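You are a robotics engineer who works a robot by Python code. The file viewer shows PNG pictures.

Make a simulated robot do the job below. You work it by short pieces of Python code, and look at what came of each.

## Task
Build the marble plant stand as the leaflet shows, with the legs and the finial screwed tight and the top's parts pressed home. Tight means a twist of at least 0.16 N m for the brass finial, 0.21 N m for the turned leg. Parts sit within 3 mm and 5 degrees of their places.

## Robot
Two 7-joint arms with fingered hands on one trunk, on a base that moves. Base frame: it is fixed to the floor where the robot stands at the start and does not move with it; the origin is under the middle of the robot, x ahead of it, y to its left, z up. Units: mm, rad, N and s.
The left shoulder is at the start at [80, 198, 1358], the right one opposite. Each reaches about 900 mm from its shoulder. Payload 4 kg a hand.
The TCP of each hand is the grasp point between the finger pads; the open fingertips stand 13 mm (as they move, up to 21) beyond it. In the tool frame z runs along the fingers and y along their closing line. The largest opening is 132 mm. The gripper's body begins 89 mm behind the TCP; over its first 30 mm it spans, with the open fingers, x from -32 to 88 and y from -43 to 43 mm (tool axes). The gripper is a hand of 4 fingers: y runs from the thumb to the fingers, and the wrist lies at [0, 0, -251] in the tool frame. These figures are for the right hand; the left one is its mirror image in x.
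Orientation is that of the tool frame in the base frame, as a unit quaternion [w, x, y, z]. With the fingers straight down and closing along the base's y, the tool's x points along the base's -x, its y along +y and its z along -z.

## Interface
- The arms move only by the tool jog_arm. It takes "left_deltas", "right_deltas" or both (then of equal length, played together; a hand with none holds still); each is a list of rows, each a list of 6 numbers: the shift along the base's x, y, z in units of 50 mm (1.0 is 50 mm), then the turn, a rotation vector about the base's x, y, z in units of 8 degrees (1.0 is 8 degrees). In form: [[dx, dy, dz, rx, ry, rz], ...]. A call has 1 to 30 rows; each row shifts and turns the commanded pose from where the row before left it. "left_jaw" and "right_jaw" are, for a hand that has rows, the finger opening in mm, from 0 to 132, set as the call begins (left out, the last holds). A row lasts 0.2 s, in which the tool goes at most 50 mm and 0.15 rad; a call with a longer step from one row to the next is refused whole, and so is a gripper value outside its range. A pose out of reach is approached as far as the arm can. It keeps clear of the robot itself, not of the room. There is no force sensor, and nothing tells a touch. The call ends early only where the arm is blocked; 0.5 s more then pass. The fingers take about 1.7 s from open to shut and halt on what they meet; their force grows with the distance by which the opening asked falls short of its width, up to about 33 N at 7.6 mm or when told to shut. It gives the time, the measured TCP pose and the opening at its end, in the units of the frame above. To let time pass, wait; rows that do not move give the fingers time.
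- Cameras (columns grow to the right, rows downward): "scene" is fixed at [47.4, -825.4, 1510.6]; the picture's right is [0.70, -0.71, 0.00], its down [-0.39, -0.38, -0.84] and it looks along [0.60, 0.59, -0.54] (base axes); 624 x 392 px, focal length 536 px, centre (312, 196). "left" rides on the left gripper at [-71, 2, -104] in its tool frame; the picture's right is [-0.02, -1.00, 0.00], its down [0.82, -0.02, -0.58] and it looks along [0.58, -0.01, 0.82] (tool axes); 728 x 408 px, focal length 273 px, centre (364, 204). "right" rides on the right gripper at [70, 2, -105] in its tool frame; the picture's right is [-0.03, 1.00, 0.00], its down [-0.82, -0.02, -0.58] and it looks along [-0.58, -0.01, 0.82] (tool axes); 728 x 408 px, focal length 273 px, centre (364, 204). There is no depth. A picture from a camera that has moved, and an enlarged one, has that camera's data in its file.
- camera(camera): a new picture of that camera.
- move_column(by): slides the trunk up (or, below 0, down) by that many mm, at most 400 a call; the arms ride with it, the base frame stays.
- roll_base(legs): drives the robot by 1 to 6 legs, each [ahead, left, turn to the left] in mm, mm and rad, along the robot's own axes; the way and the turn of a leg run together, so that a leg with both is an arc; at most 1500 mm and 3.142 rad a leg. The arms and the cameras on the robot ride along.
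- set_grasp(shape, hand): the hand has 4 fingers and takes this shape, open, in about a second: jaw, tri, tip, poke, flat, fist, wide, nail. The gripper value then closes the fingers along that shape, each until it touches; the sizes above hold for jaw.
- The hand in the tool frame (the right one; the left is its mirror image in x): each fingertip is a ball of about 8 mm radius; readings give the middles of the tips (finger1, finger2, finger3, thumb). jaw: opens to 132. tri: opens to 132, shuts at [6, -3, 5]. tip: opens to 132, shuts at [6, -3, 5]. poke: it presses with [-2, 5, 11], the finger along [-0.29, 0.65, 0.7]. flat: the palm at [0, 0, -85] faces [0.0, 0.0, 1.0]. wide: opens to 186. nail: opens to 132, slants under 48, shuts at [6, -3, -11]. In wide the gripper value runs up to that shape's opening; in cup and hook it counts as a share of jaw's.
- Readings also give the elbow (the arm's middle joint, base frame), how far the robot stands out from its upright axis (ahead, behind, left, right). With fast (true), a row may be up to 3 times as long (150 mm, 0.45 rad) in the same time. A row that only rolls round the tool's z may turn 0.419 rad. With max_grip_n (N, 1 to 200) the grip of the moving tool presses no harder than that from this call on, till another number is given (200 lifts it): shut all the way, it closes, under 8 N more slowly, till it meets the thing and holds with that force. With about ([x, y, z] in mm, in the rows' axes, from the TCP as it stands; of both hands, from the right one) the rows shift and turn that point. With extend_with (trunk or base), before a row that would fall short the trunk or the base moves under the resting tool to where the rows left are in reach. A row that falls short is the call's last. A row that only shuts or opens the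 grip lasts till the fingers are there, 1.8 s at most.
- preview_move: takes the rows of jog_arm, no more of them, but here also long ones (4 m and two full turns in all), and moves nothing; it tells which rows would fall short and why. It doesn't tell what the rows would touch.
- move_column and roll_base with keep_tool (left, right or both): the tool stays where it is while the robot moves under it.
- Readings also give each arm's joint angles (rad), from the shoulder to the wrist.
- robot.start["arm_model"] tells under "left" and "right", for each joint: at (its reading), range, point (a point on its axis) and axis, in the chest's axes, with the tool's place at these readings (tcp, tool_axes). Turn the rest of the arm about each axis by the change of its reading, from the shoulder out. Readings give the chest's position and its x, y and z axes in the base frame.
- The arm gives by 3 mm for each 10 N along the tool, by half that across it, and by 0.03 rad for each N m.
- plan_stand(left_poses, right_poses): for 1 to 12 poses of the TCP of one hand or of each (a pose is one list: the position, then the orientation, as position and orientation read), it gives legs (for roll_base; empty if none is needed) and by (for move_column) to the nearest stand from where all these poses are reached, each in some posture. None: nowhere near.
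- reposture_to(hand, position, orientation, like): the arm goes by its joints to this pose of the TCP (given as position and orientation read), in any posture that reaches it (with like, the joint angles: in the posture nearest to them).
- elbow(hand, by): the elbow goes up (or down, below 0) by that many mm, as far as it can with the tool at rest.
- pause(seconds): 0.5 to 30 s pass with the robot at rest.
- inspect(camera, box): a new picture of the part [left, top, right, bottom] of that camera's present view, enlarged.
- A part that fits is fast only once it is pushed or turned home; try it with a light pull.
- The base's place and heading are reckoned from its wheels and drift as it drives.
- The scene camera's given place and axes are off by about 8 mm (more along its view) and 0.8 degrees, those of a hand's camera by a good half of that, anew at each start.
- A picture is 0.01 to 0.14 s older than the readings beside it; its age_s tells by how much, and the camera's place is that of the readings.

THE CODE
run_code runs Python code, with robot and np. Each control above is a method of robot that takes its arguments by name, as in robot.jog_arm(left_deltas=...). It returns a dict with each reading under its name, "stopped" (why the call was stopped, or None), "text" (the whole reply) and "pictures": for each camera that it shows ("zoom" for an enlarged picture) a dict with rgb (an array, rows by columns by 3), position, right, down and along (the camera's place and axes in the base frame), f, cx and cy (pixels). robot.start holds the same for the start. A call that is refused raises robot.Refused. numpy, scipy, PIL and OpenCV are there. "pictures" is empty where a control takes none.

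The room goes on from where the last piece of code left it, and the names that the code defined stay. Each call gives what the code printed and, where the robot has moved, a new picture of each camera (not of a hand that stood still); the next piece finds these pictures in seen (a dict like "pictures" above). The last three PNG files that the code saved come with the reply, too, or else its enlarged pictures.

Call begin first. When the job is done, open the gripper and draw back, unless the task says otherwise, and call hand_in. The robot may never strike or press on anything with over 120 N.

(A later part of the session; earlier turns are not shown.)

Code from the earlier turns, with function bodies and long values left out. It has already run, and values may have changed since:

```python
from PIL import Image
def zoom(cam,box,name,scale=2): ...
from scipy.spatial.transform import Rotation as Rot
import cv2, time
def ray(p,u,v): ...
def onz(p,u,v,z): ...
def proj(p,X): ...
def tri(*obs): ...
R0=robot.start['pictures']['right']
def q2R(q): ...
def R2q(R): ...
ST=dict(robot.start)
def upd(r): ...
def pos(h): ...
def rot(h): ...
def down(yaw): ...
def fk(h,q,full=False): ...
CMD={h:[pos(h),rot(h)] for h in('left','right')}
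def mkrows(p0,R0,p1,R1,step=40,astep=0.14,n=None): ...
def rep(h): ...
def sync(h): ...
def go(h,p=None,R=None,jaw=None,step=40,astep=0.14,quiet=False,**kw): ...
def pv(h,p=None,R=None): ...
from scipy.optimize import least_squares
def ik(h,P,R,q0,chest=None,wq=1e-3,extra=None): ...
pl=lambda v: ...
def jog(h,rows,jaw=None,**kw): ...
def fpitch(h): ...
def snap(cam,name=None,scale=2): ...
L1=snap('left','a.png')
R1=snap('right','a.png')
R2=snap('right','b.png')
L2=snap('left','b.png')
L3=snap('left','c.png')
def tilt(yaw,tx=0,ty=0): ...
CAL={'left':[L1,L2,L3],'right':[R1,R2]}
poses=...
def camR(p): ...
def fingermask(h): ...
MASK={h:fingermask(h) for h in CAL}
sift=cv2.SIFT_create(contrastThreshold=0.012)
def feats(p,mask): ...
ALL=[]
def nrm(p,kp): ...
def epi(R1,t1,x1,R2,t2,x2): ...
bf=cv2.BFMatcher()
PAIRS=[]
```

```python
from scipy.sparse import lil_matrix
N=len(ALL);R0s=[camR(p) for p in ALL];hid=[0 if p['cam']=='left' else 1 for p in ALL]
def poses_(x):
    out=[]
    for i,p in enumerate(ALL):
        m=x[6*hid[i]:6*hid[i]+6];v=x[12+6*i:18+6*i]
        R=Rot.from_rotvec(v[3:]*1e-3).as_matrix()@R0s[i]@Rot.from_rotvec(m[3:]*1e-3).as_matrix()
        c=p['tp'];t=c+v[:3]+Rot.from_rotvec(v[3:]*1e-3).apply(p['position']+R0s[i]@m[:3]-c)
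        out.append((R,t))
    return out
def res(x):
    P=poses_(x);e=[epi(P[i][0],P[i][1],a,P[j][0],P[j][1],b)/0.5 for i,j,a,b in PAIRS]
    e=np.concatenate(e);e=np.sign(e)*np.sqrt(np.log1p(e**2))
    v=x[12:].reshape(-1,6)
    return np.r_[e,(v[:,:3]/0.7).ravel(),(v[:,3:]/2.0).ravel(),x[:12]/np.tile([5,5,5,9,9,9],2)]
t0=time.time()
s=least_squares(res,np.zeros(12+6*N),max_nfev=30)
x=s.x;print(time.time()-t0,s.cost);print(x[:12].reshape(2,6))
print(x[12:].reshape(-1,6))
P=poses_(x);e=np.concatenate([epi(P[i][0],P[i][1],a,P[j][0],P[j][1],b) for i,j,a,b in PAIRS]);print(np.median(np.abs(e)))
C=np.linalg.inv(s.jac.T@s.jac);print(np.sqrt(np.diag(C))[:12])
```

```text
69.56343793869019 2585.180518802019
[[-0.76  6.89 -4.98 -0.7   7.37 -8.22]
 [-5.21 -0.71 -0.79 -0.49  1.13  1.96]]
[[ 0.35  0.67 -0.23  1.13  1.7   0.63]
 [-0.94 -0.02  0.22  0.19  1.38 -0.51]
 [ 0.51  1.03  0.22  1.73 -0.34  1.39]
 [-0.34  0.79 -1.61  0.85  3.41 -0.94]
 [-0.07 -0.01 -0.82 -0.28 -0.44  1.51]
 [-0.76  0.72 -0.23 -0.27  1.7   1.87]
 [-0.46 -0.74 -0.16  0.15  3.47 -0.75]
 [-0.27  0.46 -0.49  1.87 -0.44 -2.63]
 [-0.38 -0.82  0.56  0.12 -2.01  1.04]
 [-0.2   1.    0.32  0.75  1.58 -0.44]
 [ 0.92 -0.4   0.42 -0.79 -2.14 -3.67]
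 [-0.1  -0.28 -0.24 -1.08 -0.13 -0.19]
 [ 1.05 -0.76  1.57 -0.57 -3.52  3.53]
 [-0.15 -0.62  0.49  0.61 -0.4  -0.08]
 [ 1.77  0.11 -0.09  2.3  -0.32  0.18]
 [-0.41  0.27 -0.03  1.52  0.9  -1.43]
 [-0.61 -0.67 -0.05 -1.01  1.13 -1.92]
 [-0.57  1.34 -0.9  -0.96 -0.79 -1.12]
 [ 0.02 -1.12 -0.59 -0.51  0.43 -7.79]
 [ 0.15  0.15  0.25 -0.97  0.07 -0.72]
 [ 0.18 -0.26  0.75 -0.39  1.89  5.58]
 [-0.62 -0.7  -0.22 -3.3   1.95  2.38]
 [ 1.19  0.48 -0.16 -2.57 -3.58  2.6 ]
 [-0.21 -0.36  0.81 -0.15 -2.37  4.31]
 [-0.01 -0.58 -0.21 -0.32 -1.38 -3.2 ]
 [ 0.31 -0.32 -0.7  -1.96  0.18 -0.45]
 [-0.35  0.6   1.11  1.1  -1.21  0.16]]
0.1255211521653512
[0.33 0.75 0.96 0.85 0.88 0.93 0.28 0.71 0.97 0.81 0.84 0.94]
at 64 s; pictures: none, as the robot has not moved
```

```python
MOUNT={'left':x[0:6].copy(),'right':x[6:12].copy()}
BAP=poses_(x)
def setpose(p,R,t):
    p['right'],p['down'],p['along']=R[:,0].copy(),R[:,1].copy(),R[:,2].copy();p['position']=np.array(t)
def fix(p,cam):
    p=dict(p);p['cam']=cam
    if cam in MOUNT:
        R=camR(p);m=MOUNT[cam];setpose(p,R@Rot.from_rotvec(m[3:]*1e-3).as_matrix(),p['position']+R@m[:3])
    if cam!='scene': p['tp']=pos(cam);p['tR']=rot(cam)
    return p
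BV=[]
for p,(R,t) in zip(ALL,BAP):
    q=dict(p);setpose(q,R,t);BV.append(q)
# camera pose in the tool frame (mean over views)
CT={}
for h in('left','right'):
    Rs=[];ts=[]
    for p in CAL[h]:
        R=camR(p);m=MOUNT[h];Rc=R@Rot.from_rotvec(m[3:]*1e-3).as_matrix();tc=p['position']+R@m[:3]
        Rs.append(p['tR'].inv()*Rot.from_matrix(Rc));ts.append(p['tR'].inv().apply(tc-p['tp']))
    CT[h]=(Rot.concatenate(Rs).mean().as_matrix(),np.mean(ts,0));print(h,CT[h],np.std(ts,0))
def toolcam(p):
    q=dict(p);setpose(q,*CT[p['cam']]);return q
from PIL import ImageDraw
def show(p,name,pts=(),lines=(),scale=2,box=None,gamma=1.0):
    a=p['rgb']
    if gamma!=1: a=(255*(a/255.)**gamma).astype(np.uint8)
    im=Image.fromarray(a);ox=oy=0
    if box is not None: im=im.crop(box);ox,oy=box[:2]
    im=im.resize((int(im.width*scale),int(im.height*scale)),Image.LANCZOS);d=ImageDraw.Draw(im)
    T=lambda X:(proj(p,X)-[ox,oy])*scale
    for X in pts:
        u,v=T(X);d.line([u-5,v,u+5,v],fill=(0,255,255));d.line([u,v-5,u,v+5],fill=(0,255,255))
    for L in lines:
        d.line([tuple(w) for w in T(np.array(L))],fill=(0,255,0))
    if name: im.save(name)
    return im
def circ(c,r,n=48,R=None):
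    a=np.linspace(0,2*np.pi,n+1);P=np.c_[r*np.cos(a),r*np.sin(a),0*a]
    if R is not None:P=P@R.T
    return np.array(c)+P
def ball(p,c,r):
    d=np.array(c)-p['position'];d/=np.linalg.norm(d);a=np.cross(d,[0.3,0.5,0.8]);a/=np.linalg.norm(a)
    return circ(c,r,R=np.stack([a,np.cross(d,a),d],1))
for h,nm in(('left','a.png'),('right','b.png')):
    q=toolcam(CAL[h][-1]);show(q,nm,pts=ST[h+'_fingertips']+[[0,0,0]],lines=[ball(q,c,8) for c in ST[h+'_fingertips']],gamma=0.6)
```

```text
left (array([[-0.04,  0.82,  0.58],
       [-1.  , -0.03, -0.02],
       [-0.  , -0.58,  0.82]]), array([ -67.75,    2.35, -112.02])) [0.9  0.99 0.82]
right (array([[-0.03, -0.82, -0.58],
       [ 1.  , -0.02, -0.01],
       [-0.  , -0.58,  0.82]]), array([  71.  ,   -3.85, -105.09])) [0.54 1.13 0.47]
at 64 s; pictures: a.png, b.png
```

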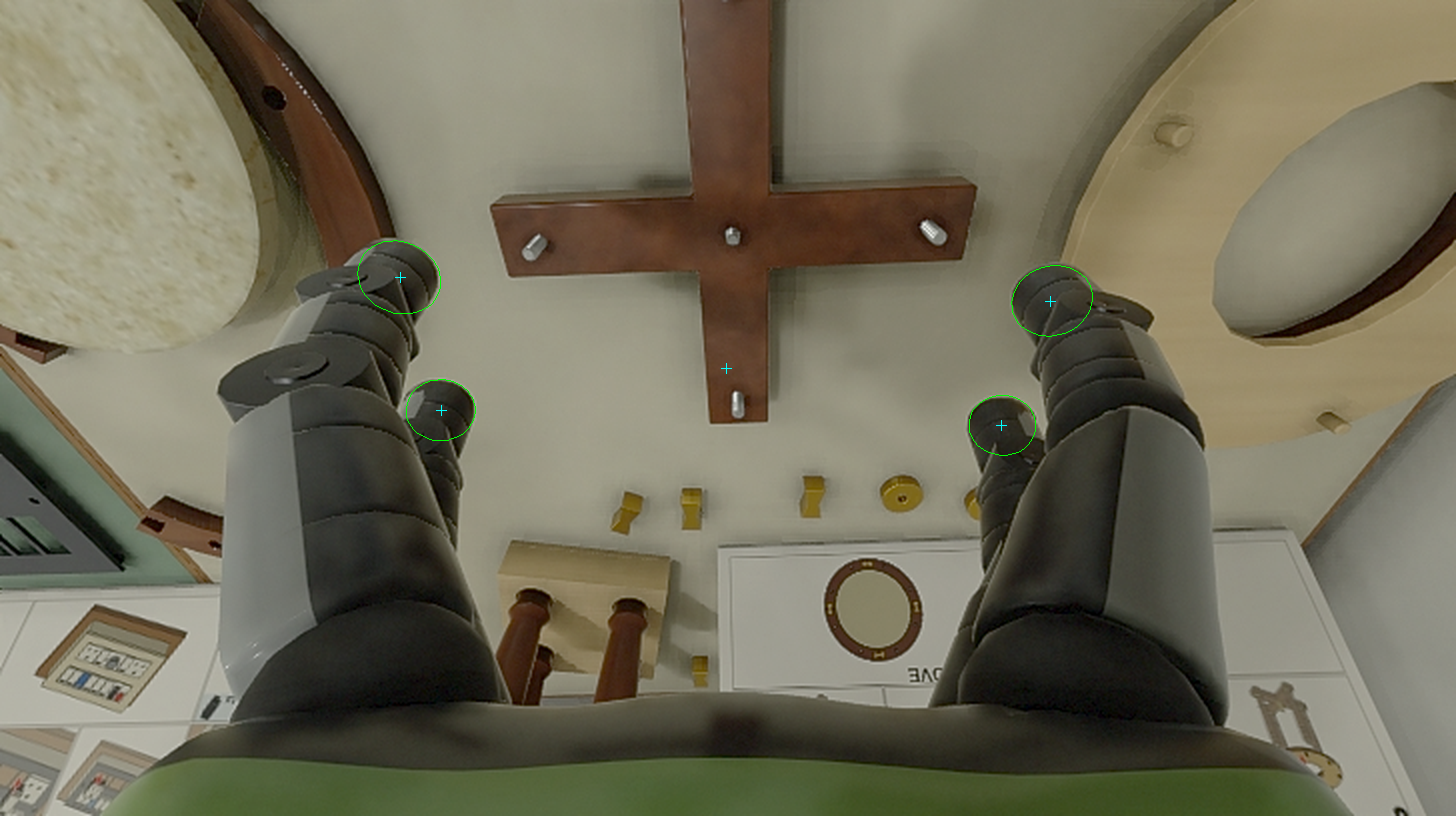

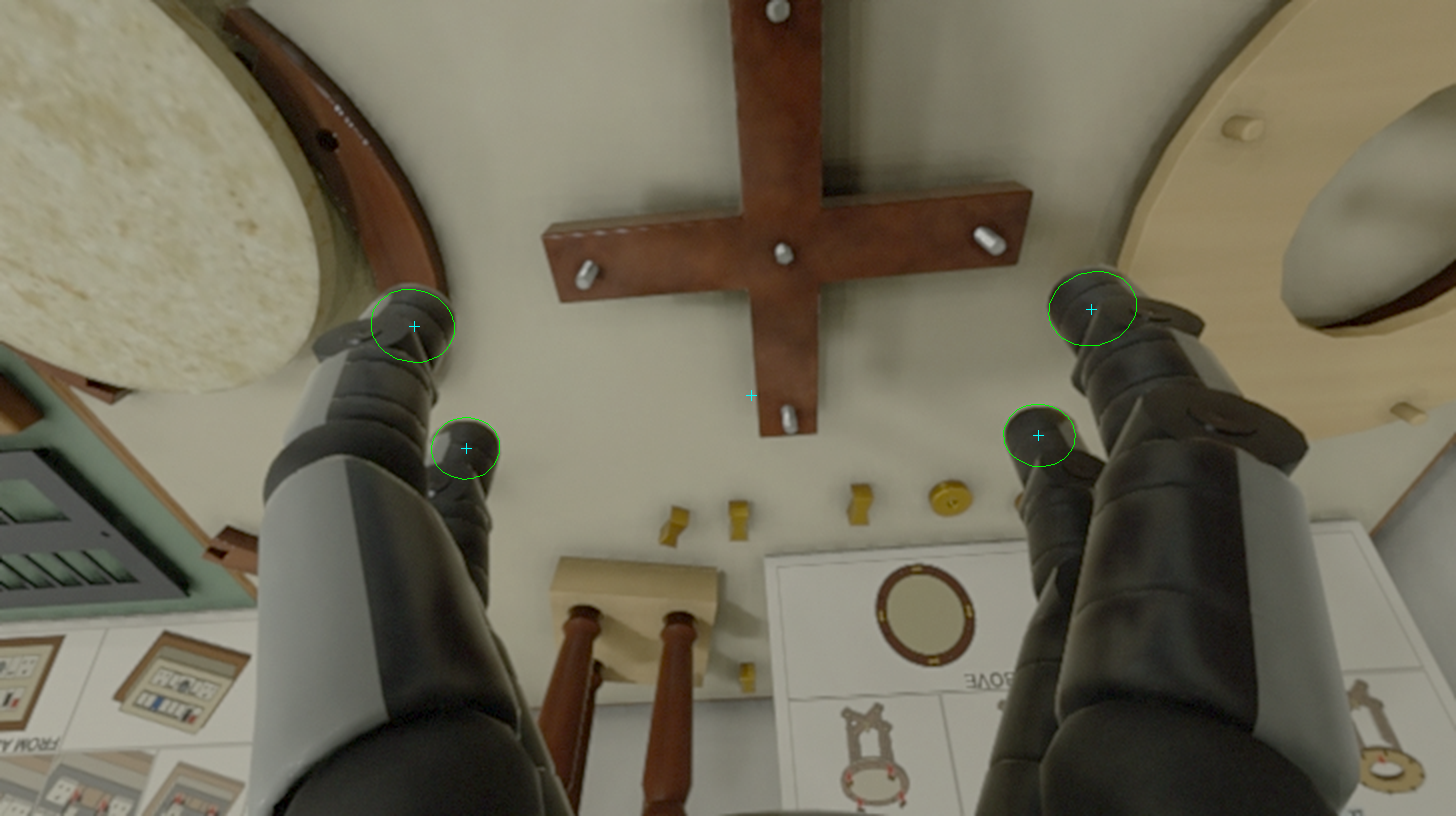

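```python
def wait(s=0.5):
    return upd(robot.pause(seconds=s))
wait();rep('right');rep('left');print(ST['chest position'])
wait(1);rep('right');rep('left');print(ST['chest position'])
for d in ([0,0,2],[0,0,2],[1,0,0],[1,0,0],[0,-1,0],[0,-1,0],[0,0,-4],[0,0,0]):
    r=go('right',CMD['right'][0]+d);print(ST['time_s'],ST['chest position'],list(r['pictures']))
    wait();rep('right')
```

```text
right pos [537.6 124.7 947.3] err [-2.4  4.7 -2.7] rerr [ 0.11 -0.11  0.34] w 131.9 q [-0.61  0.54  0.51  0.52  2.53  1.91  1.57]
left pos [ 503.2  401.9 1017.6] err [ 3.2  1.9 -2.4] rerr [-0.11  0.12 -0.03] w 131.6 q [0.45 0.02 1.03 0.84 2.22 2.41 0.18]
[3.9, 1.7, 1431.8]
right pos [537.6 124.5 947.2] err [-2.4  4.5 -2.8] rerr [ 0.11 -0.11  0.34] w 131.9 q [-0.61  0.54  0.51  0.52  2.53  1.91  1.57]
left pos [ 503.3  401.8 1017.6] err [ 3.3  1.8 -2.4] rerr [-0.11  0.12 -0.03] w 131.6 q [0.45 0.02 1.03 0.84 2.22 2.41 0.18]
[4.0, 1.6, 1431.8]
right pos [537.8 123.4 951.3] err [-2.2  3.4 -0.7] rerr [ 0.11 -0.11  0.34] w 131.9 q [-0.61  0.54  0.52  0.52  2.52  1.92  1.56]
66.4 [4.0, 1.6, 1431.8] []
right pos [537.6 123.3 950.9] err [-2.4  3.3 -1.1] rerr [ 0.11 -0.11  0.34] w 131.9 q [-0.61  0.54  0.52  0.52  2.52  1.92  1.56]
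right pos [538.  123.3 952.5] err [-2.   3.3 -1.5] rerr [ 0.11 -0.11  0.34] w 131.9 q [-0.61  0.54  0.53  0.52  2.52  1.92  1.56]
67.4 [4.0, 1.6, 1431.8] []
right pos [537.9 123.3 952.2] err [-2.1  3.3 -1.8] rerr [ 0.11 -0.11  0.34] w 131.9 q [-0.61  0.54  0.52  0.52  2.52  1.92  1.56]
right pos [538.4 123.7 952.1] err [-2.6  3.7 -1.9] rerr [ 0.11 -0.11  0.34] w 131.9 q [-0.61  0.54  0.52  0.52  2.52  1.92  1.56]
68.5 [3.9, 1.6, 1431.8] []
right pos [538.4 123.8 952.2] err [-2.6  3.8 -1.8] rerr [ 0.11 -0.11  0.34] w 131.9 q [-0.61  0.54  0.52  0.52  2.52  1.92  1.56]
right pos [539.8 122.5 952.8] err [-2.2  2.5 -1.2] rerr [ 0.11 -0.11  0.34] w 131.9 q [-0.61  0.55  0.52  0.52  2.52  1.92  1.56]
69.4 [4.0, 1.6, 1431.8] []
right pos [540.  122.4 953.1] err [-2.   2.4 -0.9] rerr [ 0.11 -0.11  0.34] w 131.9 q [-0.61  0.55  0.52  0.52  2.52  1.92  1.56]
right pos [540.  123.1 954.6] err [-2.   4.1  0.6] rerr [ 0.11 -0.11  0.34] w 131.9 q [-0.61  0.55  0.52  0.52  2.52  1.92  1.56]
70.3 [4.1, 1.6, 1431.8] []
right pos [539.8 122.8 954.5] err [-2.2  3.8  0.5] rerr [ 0.11 -0.11  0.34] w 131.9 q [-0.61  0.54  0.52  0.52  2.52  1.92  1.55]
right pos [539.7 120.5 953.3] err [-2.3  2.5 -0.7] rerr [ 0.11 -0.11  0.23] w 131.9 q [-0.61  0.54  0.53  0.52  2.52  1.93  1.55]
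71.3 [3.9, 1.6, 1431.8] []
right pos [539.6 120.6 953.1] err [-2.4  2.6 -0.9] rerr [ 0.11 -0.11  0.34] w 131.9 q [-0.61  0.54  0.53  0.52  2.52  1.93  1.55]
right pos [540.6 119.9 948.9] err [-1.4  1.9 -1.1] rerr [ 0.11 -0.11  0.34] w 131.9 q [-0.61  0.54  0.52  0.52  2.53  1.91  1.56]
72.4 [4.1, 1.6, 1431.8] []
right pos [540.4 119.8 948.9] err [-1.6  1.8 -1.1] rerr [ 0.11 -0.11  0.34] w 131.9 q [-0.61  0.54  0.52  0.52  2.52  1.91  1.56]
right pos [540.4 119.8 948.8] err [-1.6  1.8 -1.2] rerr [ 0.11 -0.11  0.34] w 131.9 q [-0.61  0.54  0.52  0.52  2.52  1.91  1.56]
73.2 [4.0, 1.6, 1431.8] []
right pos [540.4 119.8 948.9] err [-1.6  1.8 -1.1] rerr [ 0.11 -0.11  0.34] w 131.9 q [-0.61  0.54  0.52  0.52  2.52  1.91  1.56]
at 74 s; pictures: scene, right
```

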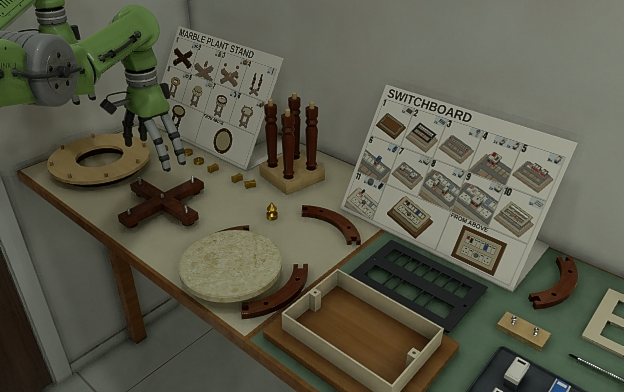

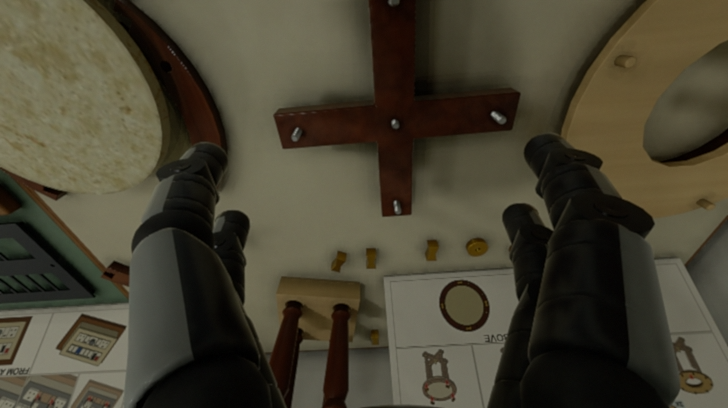

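```python
def T2(*o): return tri(*[(BV[i],u/2,v/2) for i,u,v in o])
cs={
'c1':[(1,513,41),(2,714,123),(13,492,205),(26,543,236),(0,104,236)],
'c2':[(1,527,108),(2,717,184),(13,510,276),(26,561,301),(0,136,287)],
'c3':[(1,907,18),(2,1076,107),(13,976,185),(26,1033,191)],
'c4':[(1,898,89),(2,1062,168),(13,964,258),(26,1018,263)],
'c5':[(1,696,253),(2,850,309),(13,710,422),(26,760,436)],
'c6':[(1,744,252),(2,895,308),(13,767,421),(26,817,434)],
'collarA':[(0,558,466),(1,865,343),(2,987,384),(13,902,497),(26,952,501)],
'collarB':[(0,632,473),(1,941,350)],
'collarD':[(0,790,461),(2,1216,379)],
'finial tip':[(0,101,457),(2,592,368)],
'legA top':[(1,588,648),(2,773,680)],
'key4':[(1,694,535),(2,798,559),(13,700,672),(26,748,680)],
'dowel':[(0,577,184),(2,1226,66)],
'dowel2':[(0,603,331),(1,1015,160),(2,1162,229)],
'dowel3':[(0,706,403),(1,1085,254),(2,1213,311)],
'leaflet corner':[(1,706,400),(2,828,436),(13,718,547),(26,765,556)],
'leaflet corner2':[(0,902,492),(1,1210,376),(2,1304,413),(13,1290,527),(26,1357,519)],
}
for k,v in cs.items(): print(k,*T2(*v))
p=robot.camera(camera='right')['pictures']['right'];print(rot('right').inv().apply(p['position']-pos('right')))
p=robot.camera(camera='left')['pictures']['left'];print(rot('left').inv().apply(p['position']-pos('left')))
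```

```text
c1 [541.63  35.91 811.36] [0.49 1.92 0.53 0.54 0.96]
c2 [573.64  37.64 812.59] [0.53 0.33 0.58 0.9  0.61]
c3 [528.65 248.69 810.66] [0.43 0.35 0.1  0.39]
c4 [561.13 251.24 811.41] [0.81 0.87 0.58 0.72]
c5 [658.37 133.37 811.18] [0.15 0.18 0.19 0.22]
c6 [656.98 165.5  811.79] [0.19 0.23 0.19 0.27]
collarA [736.19 264.67 788.71] [0.67 0.59 0.57 0.18 0.55]
collarB [741.69 325.57 790.61] [0.45 0.45]
collarD [729.22 457.12 788.14] [0.03 0.03]
finial tip [701.98 -54.71 824.12] [0.22 0.22]
legA top [832.44  75.   989.21] [0.22 0.22]
key4 [957.8  125.11 789.68] [0.23 0.12 0.97 0.71]
dowel [506.57 319.1  819.73] [0.18 0.18]
dowel2 [595.25 323.98 821.98] [0.75 0.63 0.19]
dowel3 [651.92 389.09 820.02] [1.55 0.57 0.99]
leaflet corner [797.27 139.01 781.66] [0.71 0.21 0.13 0.46]
leaflet corner2 [766.78 559.45 783.42] [0.51 0.43 0.7  1.15 0.33]
[  69.18    1.63 -105.64]
[ -71.09    1.49 -103.96]
at 74 s; pictures: none, as the robot has not moved
```

```python
from scipy.ndimage import map_coordinates, gaussian_filter
def prep(p,sig=0.8):
    if p.get('_sig')!=sig:
        p['_g']=np.stack([gaussian_filter((p['rgb'][...,c]/255.)**0.7*255,sig) for c in range(3)]);p['_sig']=sig
    return p['_g']
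def edgesearch(p,uv,nv,rng,mask=None,sig=0.8,pol=None):
    g=prep(p,sig);s=np.arange(-rng,rng+.01,0.25)
    U=uv[:,None,:]+s[None,:,None]*nv[:,None,:]-0.5
    H,W=g.shape[1:]
    ok=(U[...,0].min(1)>1)&(U[...,0].max(1)<W-2)&(U[...,1].min(1)>1)&(U[...,1].max(1)<H-2)
    V=np.stack([map_coordinates(g[c],[U[...,1],U[...,0]],order=1) for c in range(3)],-1)
    D=(V[:,4:]-V[:,:-4]);G=np.linalg.norm(D,axis=-1) if pol is None else D@np.array(pol,float)
    ss=s[2:-2];Gw=G*np.exp(-(ss/(1.5*rng))**2)
    k=Gw.argmax(1);st=G[np.arange(len(k)),k];ok&=(k>0)&(k<len(ss)-1)
    if mask is not None: ok&=mask[np.clip(uv[:,1].astype(int),0,H-1),np.clip(uv[:,0].astype(int),0,W-1)]>0
    return uv+ss[k][:,None]*nv,st,ok
def edgefit(model,x0,views,rngs=(6,4,2.5,2),thr=5,masks=None,sig=0.8,prior=None,verbose=True):
    # model(x,p)-> list of (points Nx3) polylines, densely sampled
    x=np.array(x0,float)
    for rng in rngs:
        data=[]
        for vi,p in enumerate(views):
            for ci,C in enumerate(model(x,p)):
                if len(C)<3: continue
                if ((C-p['position'])@p['along']).min()<10: continue
                uv=proj(p,C);t=np.gradient(uv,axis=0);t/=np.linalg.norm(t,axis=1,keepdims=True)+1e-9;nv=np.c_[-t[:,1],t[:,0]]
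                e,st,ok=edgesearch(p,uv,nv,rng,None if masks is None else masks[vi],sig);ok&=st>thr
                if ok.any(): data.append((vi,ci,np.where(ok)[0],e[ok],nv[ok]))
        def f(x):
            M=[model(x,p) for p in views]
            r=np.concatenate([((proj(views[vi],M[vi][ci][k])-e)*nv).sum(1) for vi,ci,k,e,nv in data])
            return r if prior is None else np.r_[r,prior(x)]
        s=least_squares(f,x,loss='cauchy',f_scale=max(0.4,rng/6));x=s.x
    if verbose: print('fit',x,'n',len(s.fun),'med',np.median(np.abs(s.fun)).round(2))
    return x
def seg(a,b,n=20,m=0.08): return np.array(a)+np.linspace(m,1-m,n)[:,None]*(np.array(b,float)-np.array(a))
def Rz(d): return Rot.from_euler('z',d,degrees=True).as_matrix()
MK=[MASK[p['cam']] for p in BV]
print([onz(BV[14+2],u,v,815) for u,v in []])
mar=edgefit(lambda x,p:[circ(x[:3],x[3],120)],[515,-148,815,100],BV,rngs=(14,8,5,3,2,1.5),masks=MK)
rin=edgefit(lambda x,p:[circ(x[:3],x[3],120),circ(x[:3],x[4],60)],[545,430,812,128,57],BV,rngs=(14,8,5,3,2,1.5),masks=MK)
def crossm(x,p=None):
    L,w=x[4],x[5];out=[]
    for k in range(4):
        R=Rz(x[3]+90*k);P=[np.array(x[:3])+R@np.array(a) for a in([w,-w,0],[L,-w,0],[L,w,0],[w,w,0])]
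        out+=[seg(P[0],P[1]),seg(P[1],P[2],10),seg(P[2],P[3])]
    return out
crs=edgefit(crossm,[551.3,143.4,811.4,3.4,107,16],BV,rngs=(3,2,1.5),masks=MK)
L=[circ(mar[:3],mar[3]),circ(rin[:3],rin[3]),circ(rin[:3],rin[4])]
show(BV[0],'a.png',lines=L[1:]+crossm(crs),gamma=0.6);show(BV[16],'b.png',lines=L[:1],gamma=0.6);show(BV[4],'c.png',lines=L[:1],gamma=0.6)
```

```text
[]
fit [ 515.27 -154.47  822.49   99.08] n 1474 med 0.24
fit [543.25 427.56 809.96 128.78  57.27] n 772 med 0.33
fit [551.7  143.04 810.94   3.48 107.52  16.78] n 3054 med 0.24
at 74 s; pictures: a.png, b.png, c.png
```

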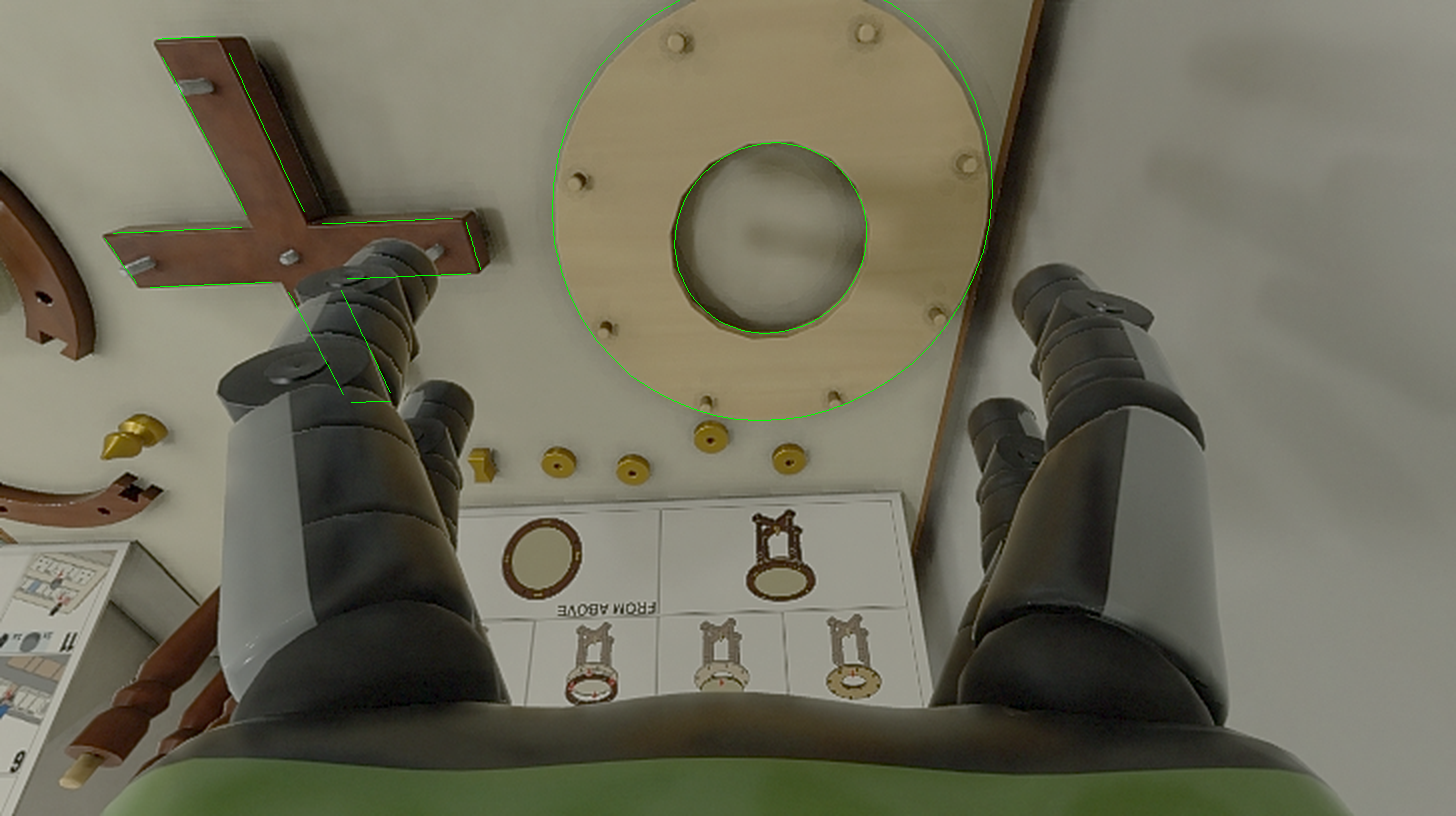

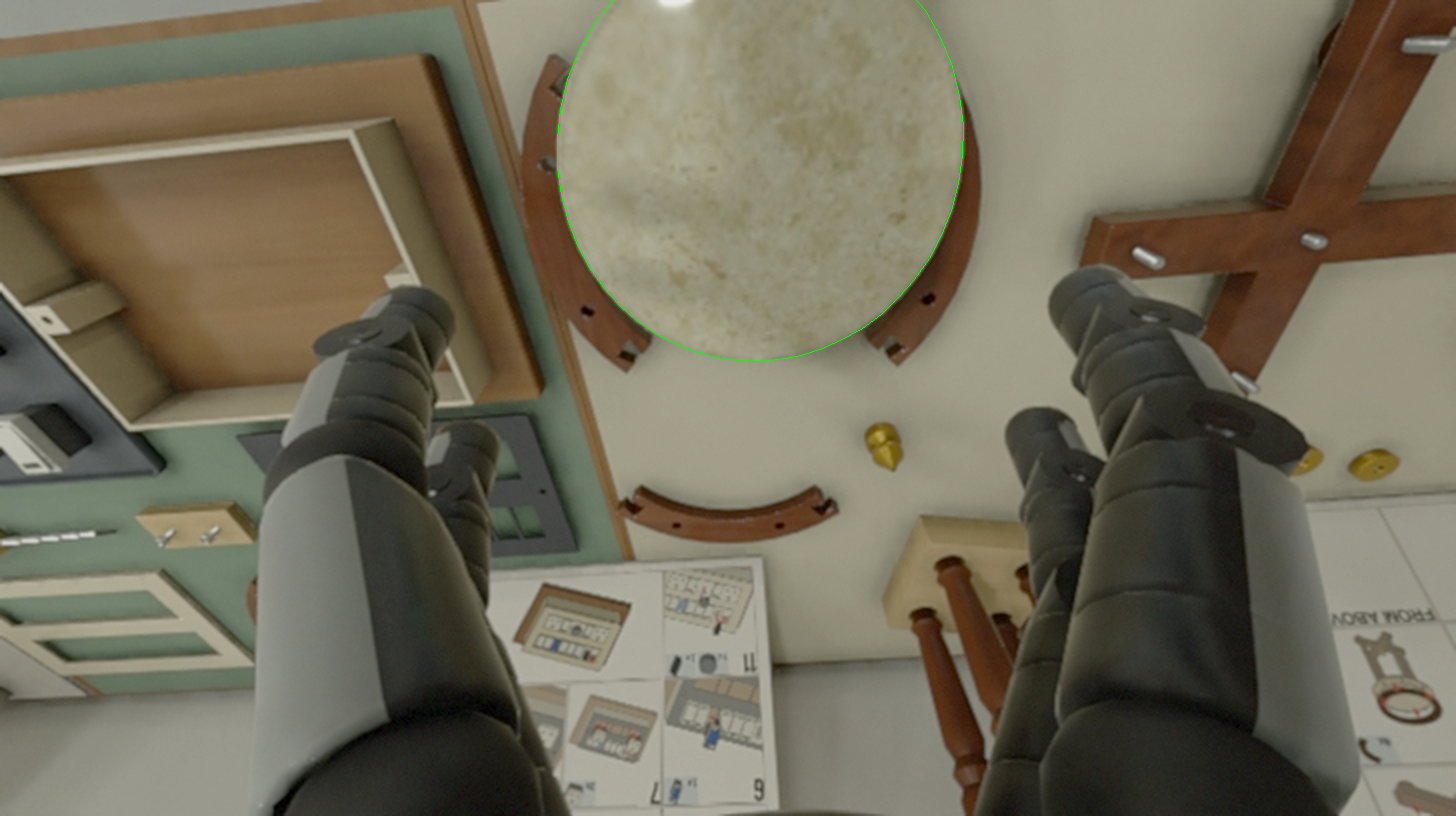

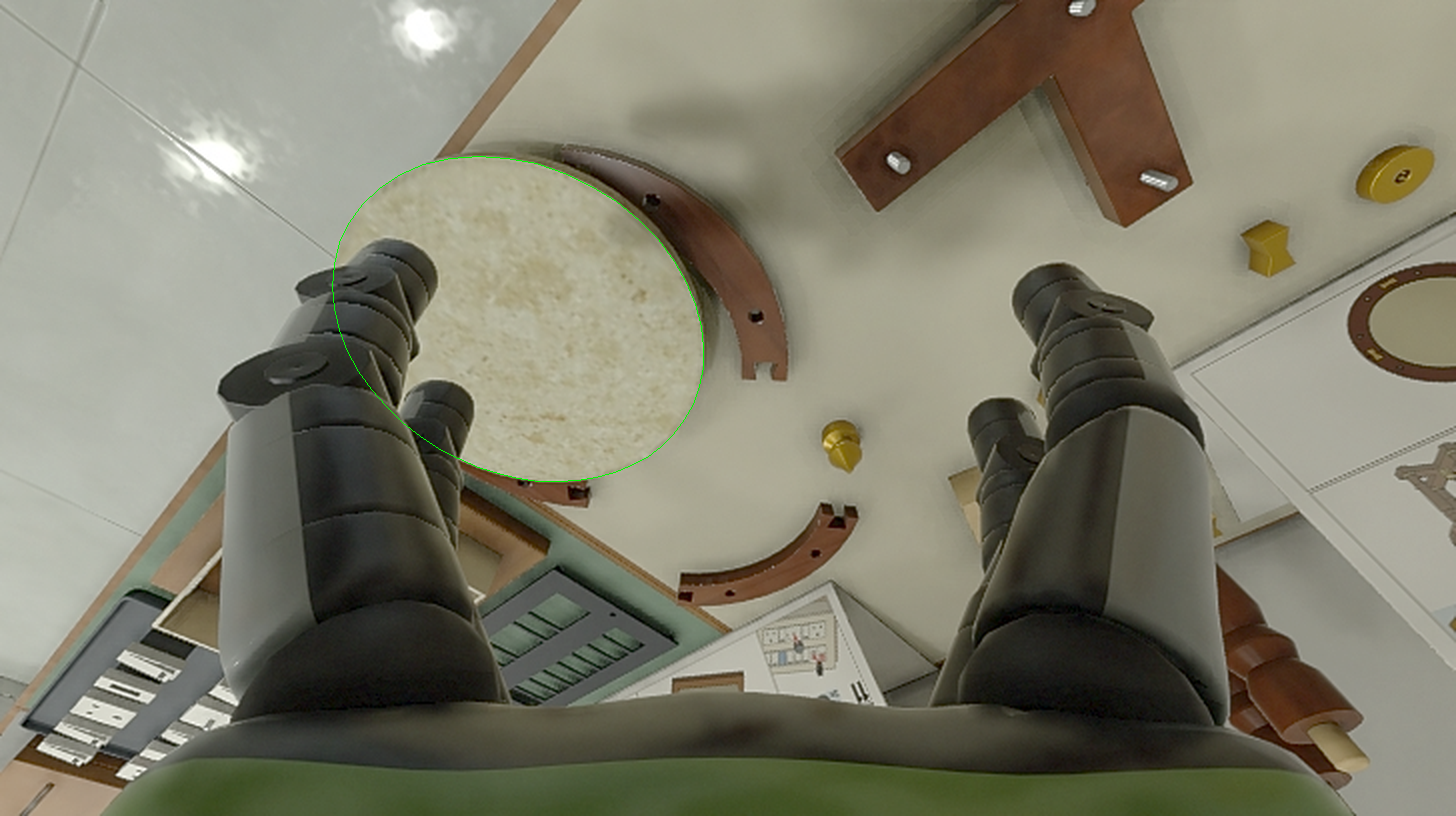

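```python
def snap(cam,name=None,scale=2,gamma=0.7):
    p=fix(robot.camera(camera=cam)['pictures'][cam],cam)
    if name: show(p,name,scale=scale,gamma=gamma)
    return p
def zoom(cam,box,name=None,scale=2,gamma=0.7):
    p=fix(robot.inspect(camera=cam,box=[float(b) for b in box])['pictures']['zoom'],cam)
    if name: show(p,name,scale=scale,gamma=gamma)
    return p
def zoomat(cam,X,k=6,name=None,scale=2,base=None,gamma=0.7):
    b=base if base is not None else snap(cam)
    u,v=proj(b,X);H,W=b['rgb'].shape[:2];w,h=W/k/2,H/k/2
    u=np.clip(u,w,W-w);v=np.clip(v,h,H-h)
    return zoom(cam,[u-w,v-h,u+w,v+h],name,scale,gamma)
go('right',[500,-250,1000],down(0))
go('left',[620,340,1020],tilt(179,0,-25))
p=snap('left');
def rot180(name):
    Image.open(name).rotate(180).save(name)
u,v=proj(p,[850,350,930]);print(u,v)
zoom('left',[u-20,v-75,u+150,v+20],'a.png');rot180('a.png')
zoom('left',[u-150,v-75,u+20,v+20],'b.png');rot180('b.png')
```

```text
right pos [ 500.2 -246.7 1003.7] err [0.2 3.3 3.7] rerr [ 0.11 -0.11  0.34] w 131.9 q [ 0.12 -0.29  1.31  0.79  2.31  2.28  0.62]
left pos [ 622.8  339.4 1017.6] err [ 2.8 -0.6 -2.4] rerr [-0.08  0.63 -0.07] w 131.6 q [0.31 0.09 0.72 1.13 2.69 1.84 0.68]
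369.1567892051146 226.73116848255214
at 78 s; pictures: scene, right, left, a.png, b.png
```

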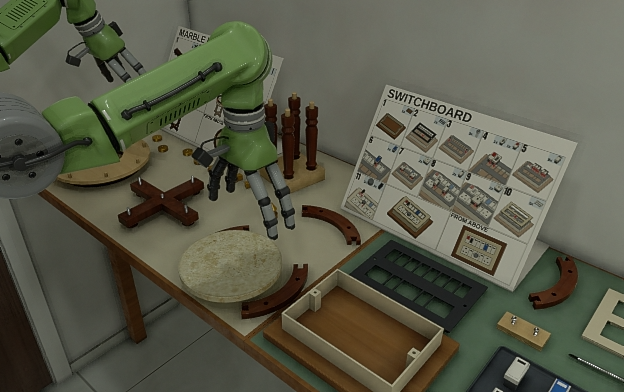

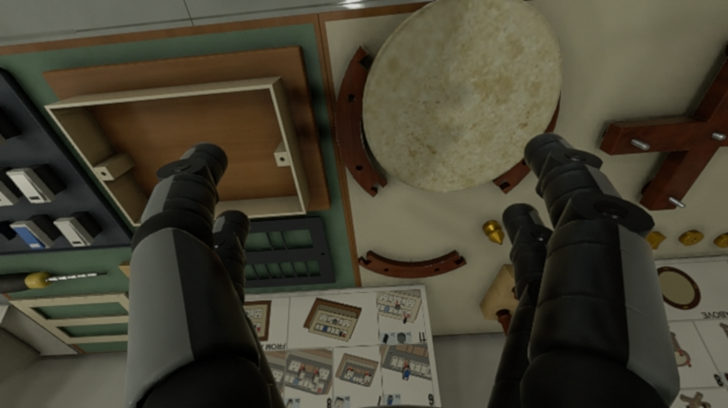

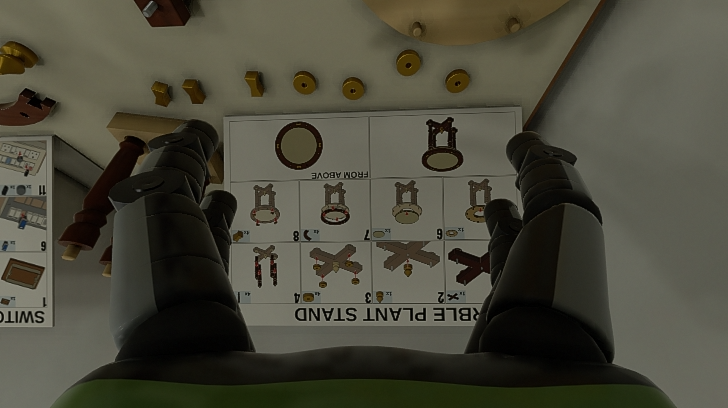

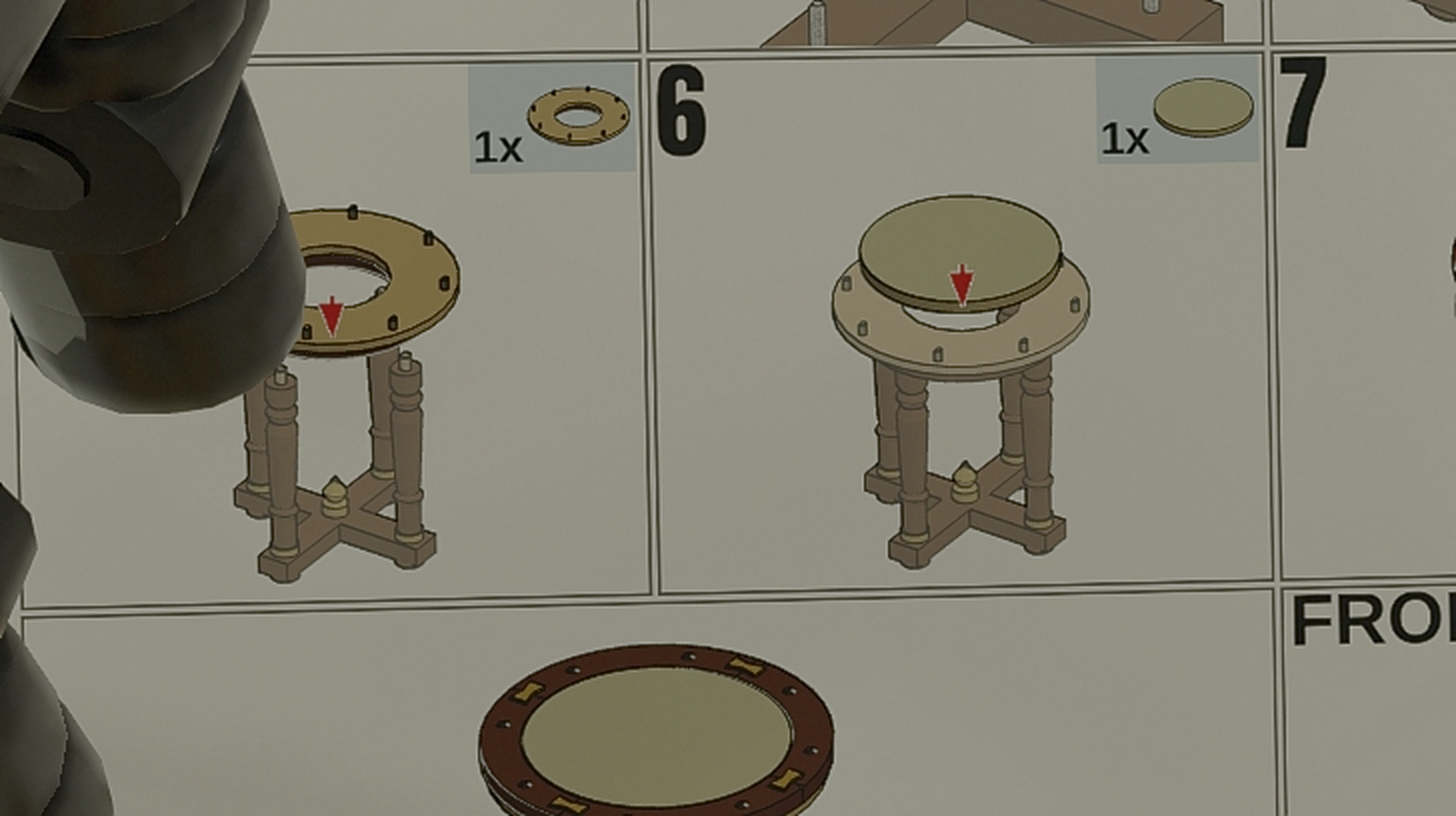

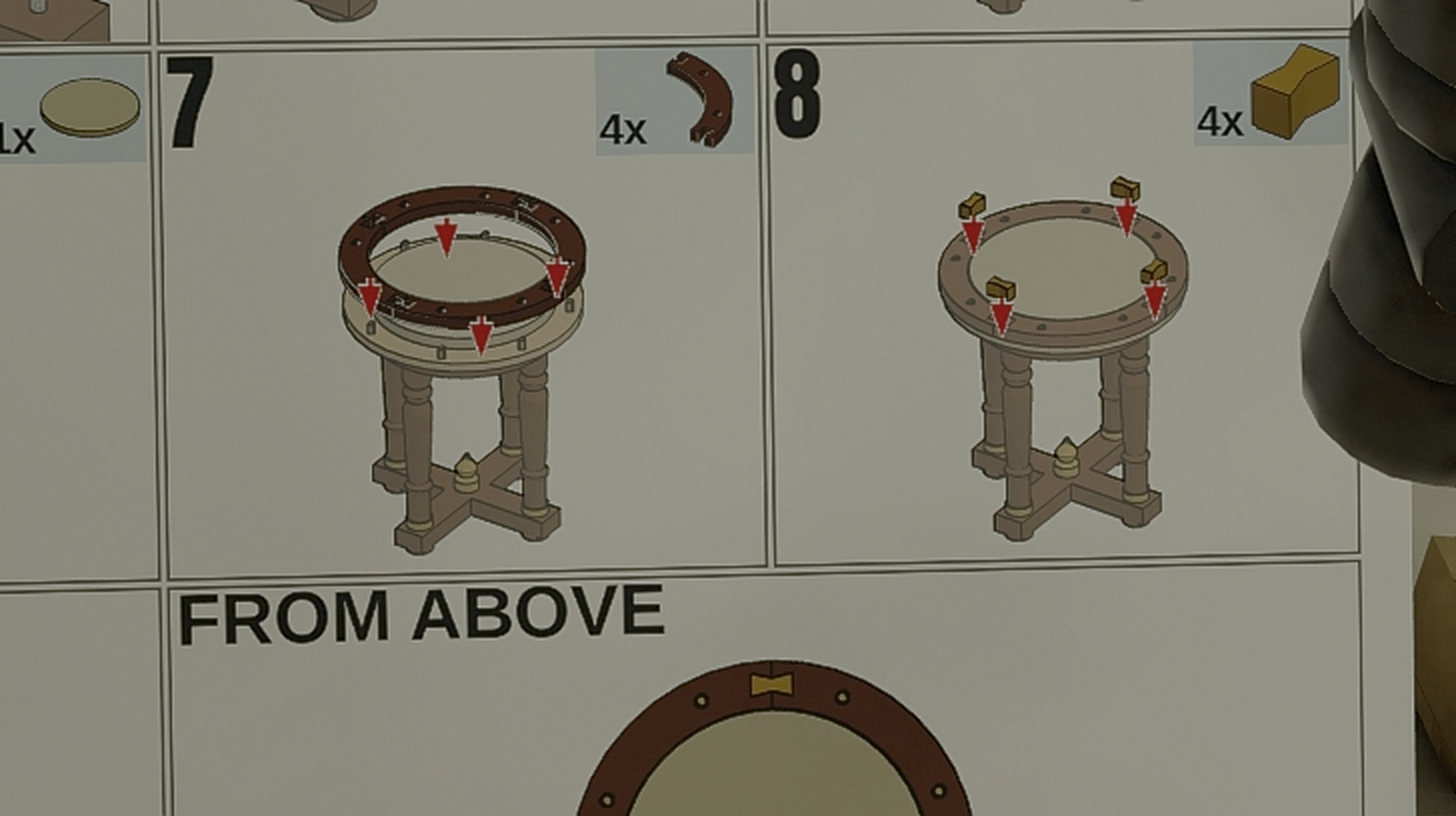

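```python
# scene calibration from 3D points known from the hand views
S0=robot.start['pictures']['scene']
go('left',[500,400,1020],tilt(179))
zs=zoom('scene',[110,165,214,230],'a.png',gamma=0.6)
zs2=zoom('scene',[20,170,330,392],'b.png',gamma=0.5)
L0=robot.start['pictures']['left']
print('right cam legs',onz(R0,328,108,0),onz(R0,545,90,0),onz(R0,165,128,0))
print('scene leg foot',onz(S0,140,341,0),onz(S0,147,337,0),onz(S0,135,337,0))
print('front edge',onz(R0,247,139,780),onz(R0,720,95,780),onz(S0,17,171,780),onz(S0,244,337,780))
show(BV[2],'c.png',gamma=0.5)
```

```text
left pos [ 503.3  401.  1017.3] err [ 3.3  1.  -2.7] rerr [ 0.11 -0.   -0.15] w 131.6 q [0.45 0.01 1.02 0.85 2.23 2.41 0.19]
right cam legs [ 612.3  -286.58    0.  ] [565.82 563.51   0.  ] [ 676.82 -980.97    0.  ]
scene leg foot [572.35 579.32   0.  ] [600.54 578.1    0.  ] [569.38 609.63   0.  ]
front edge [ 428.75 -289.81  780.  ] [388.71 290.14 780.  ] [379.19 626.88 780.  ] [ 436.74 -269.83  780.  ]
at 80 s; pictures: scene, left, a.png, b.png, c.png
```

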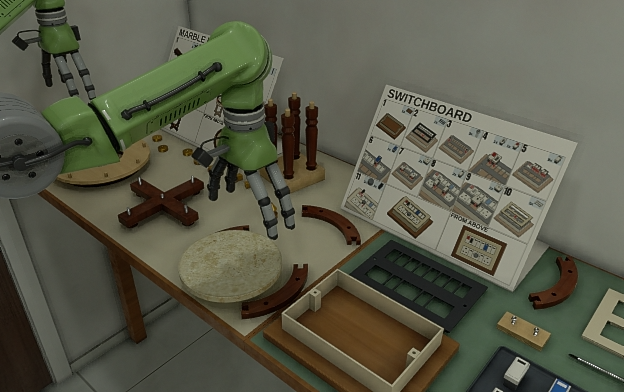

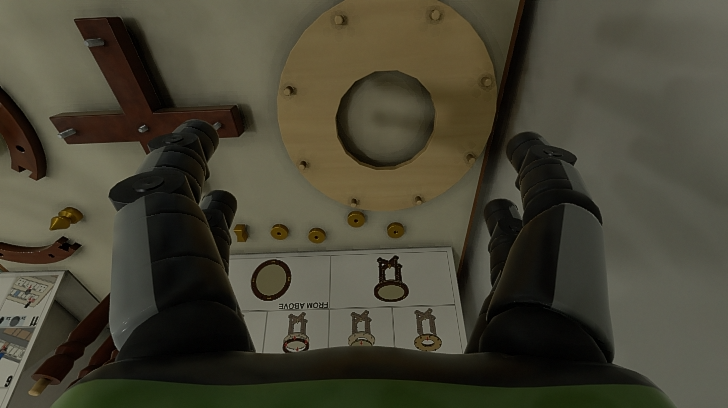

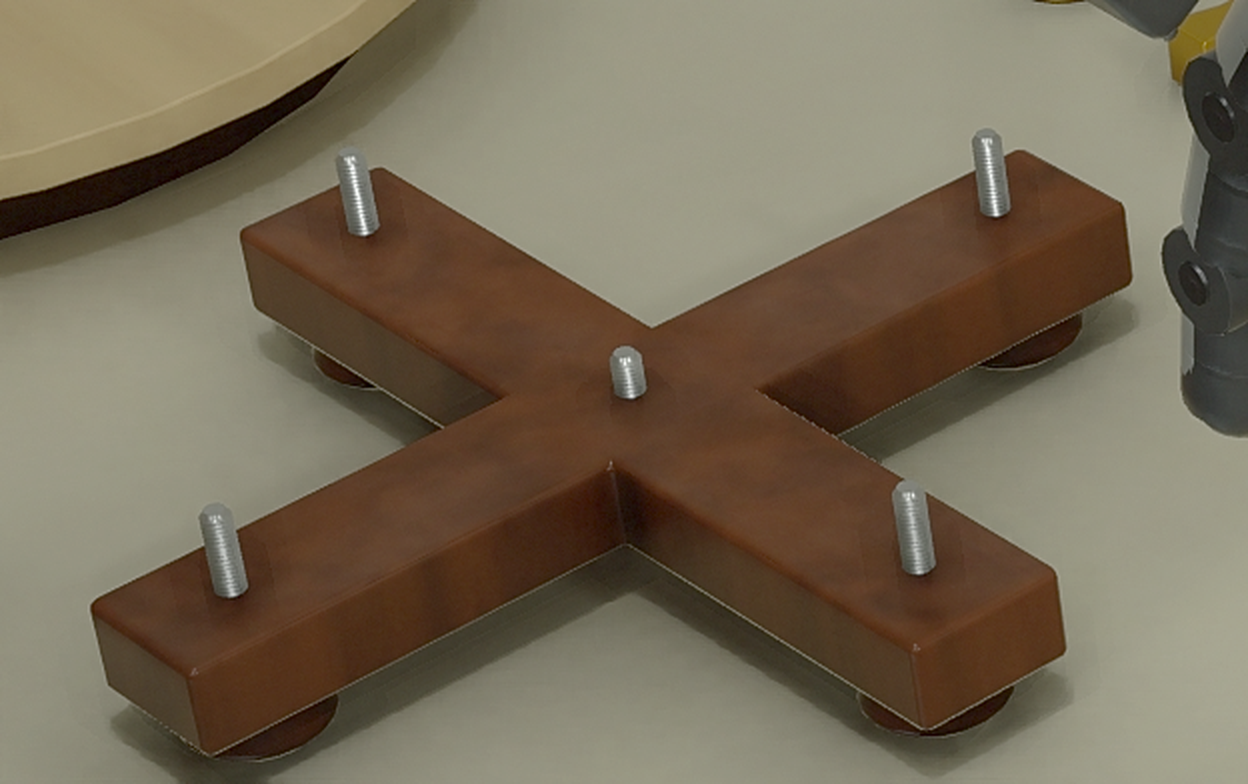

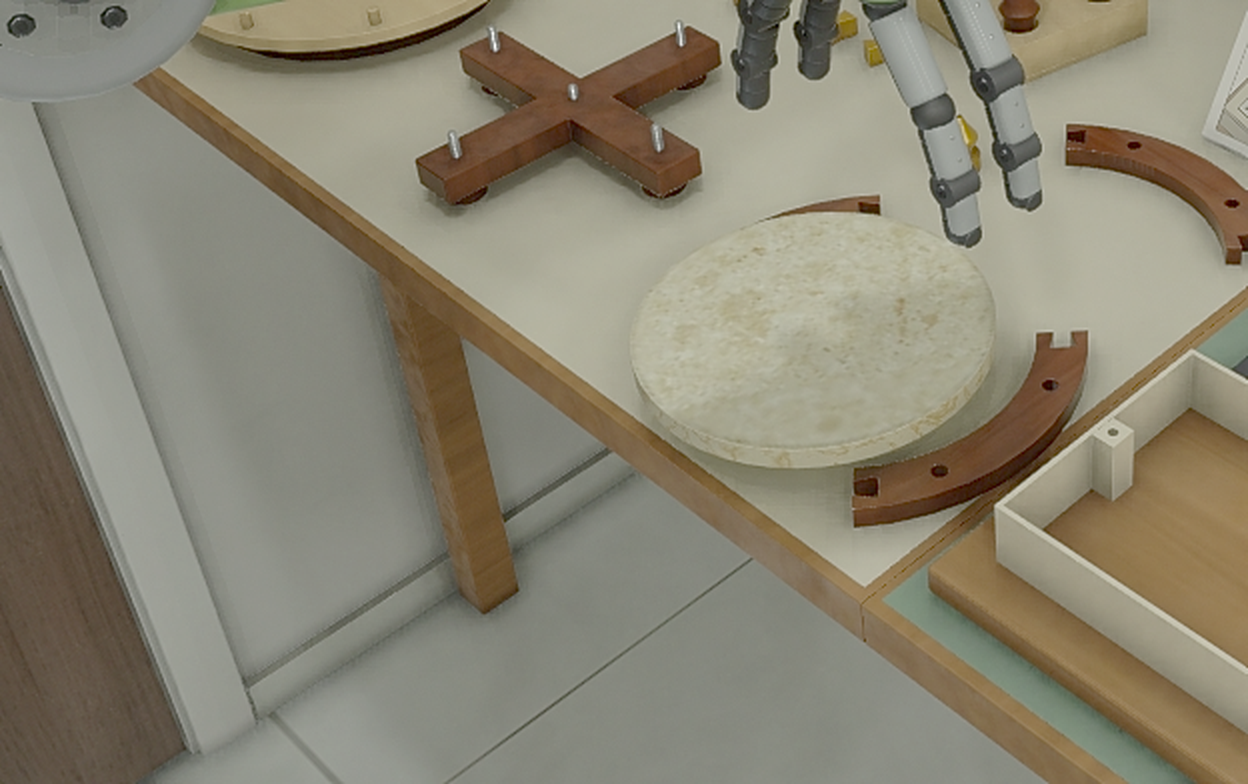

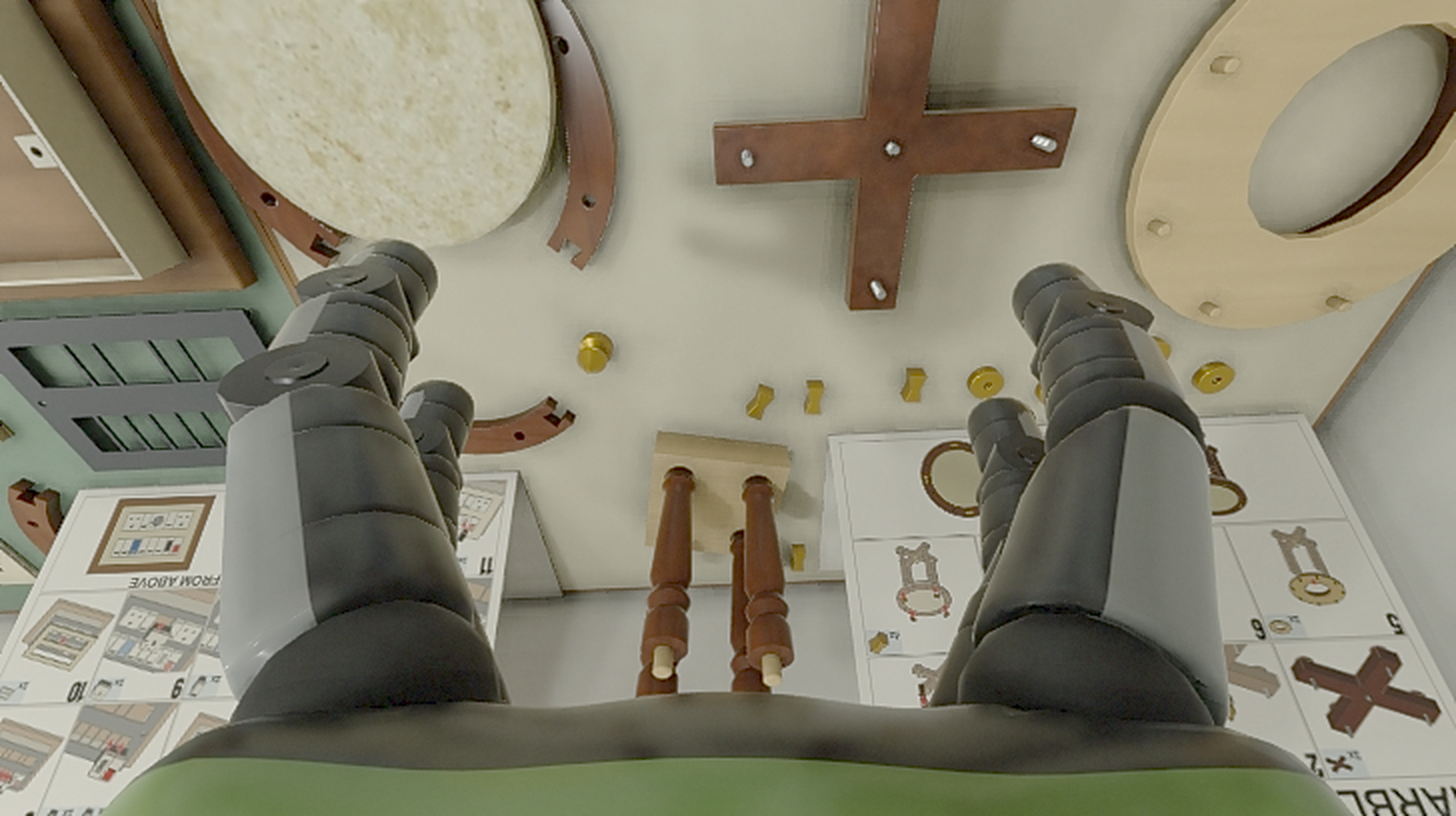

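```python
go('right',[420,-420,1000],down(0))
SZ={}
for nm,box in dict(cross=[110,165,214,230],ring=[45,125,157,195],marble=[170,215,310,303],legs=[230,85,340,154],fin=[220,165,324,230],col=[140,125,244,190]).items():
    SZ[nm]=zoom('scene',box)
show(SZ['legs'],'a.png',gamma=0.6);show(SZ['fin'],'b.png',gamma=0.6);show(SZ['col'],'c.png',gamma=0.6)
```

```text
right pos [ 417.5 -416.3 1003.8] err [-2.5  3.7  3.8] rerr [0.34 0.   0.23] w 131.9 q [ 0.58 -0.42  1.44  0.77  2.34  2.25  0.18]
at 81 s; pictures: scene, right, a.png, b.png, c.png
```

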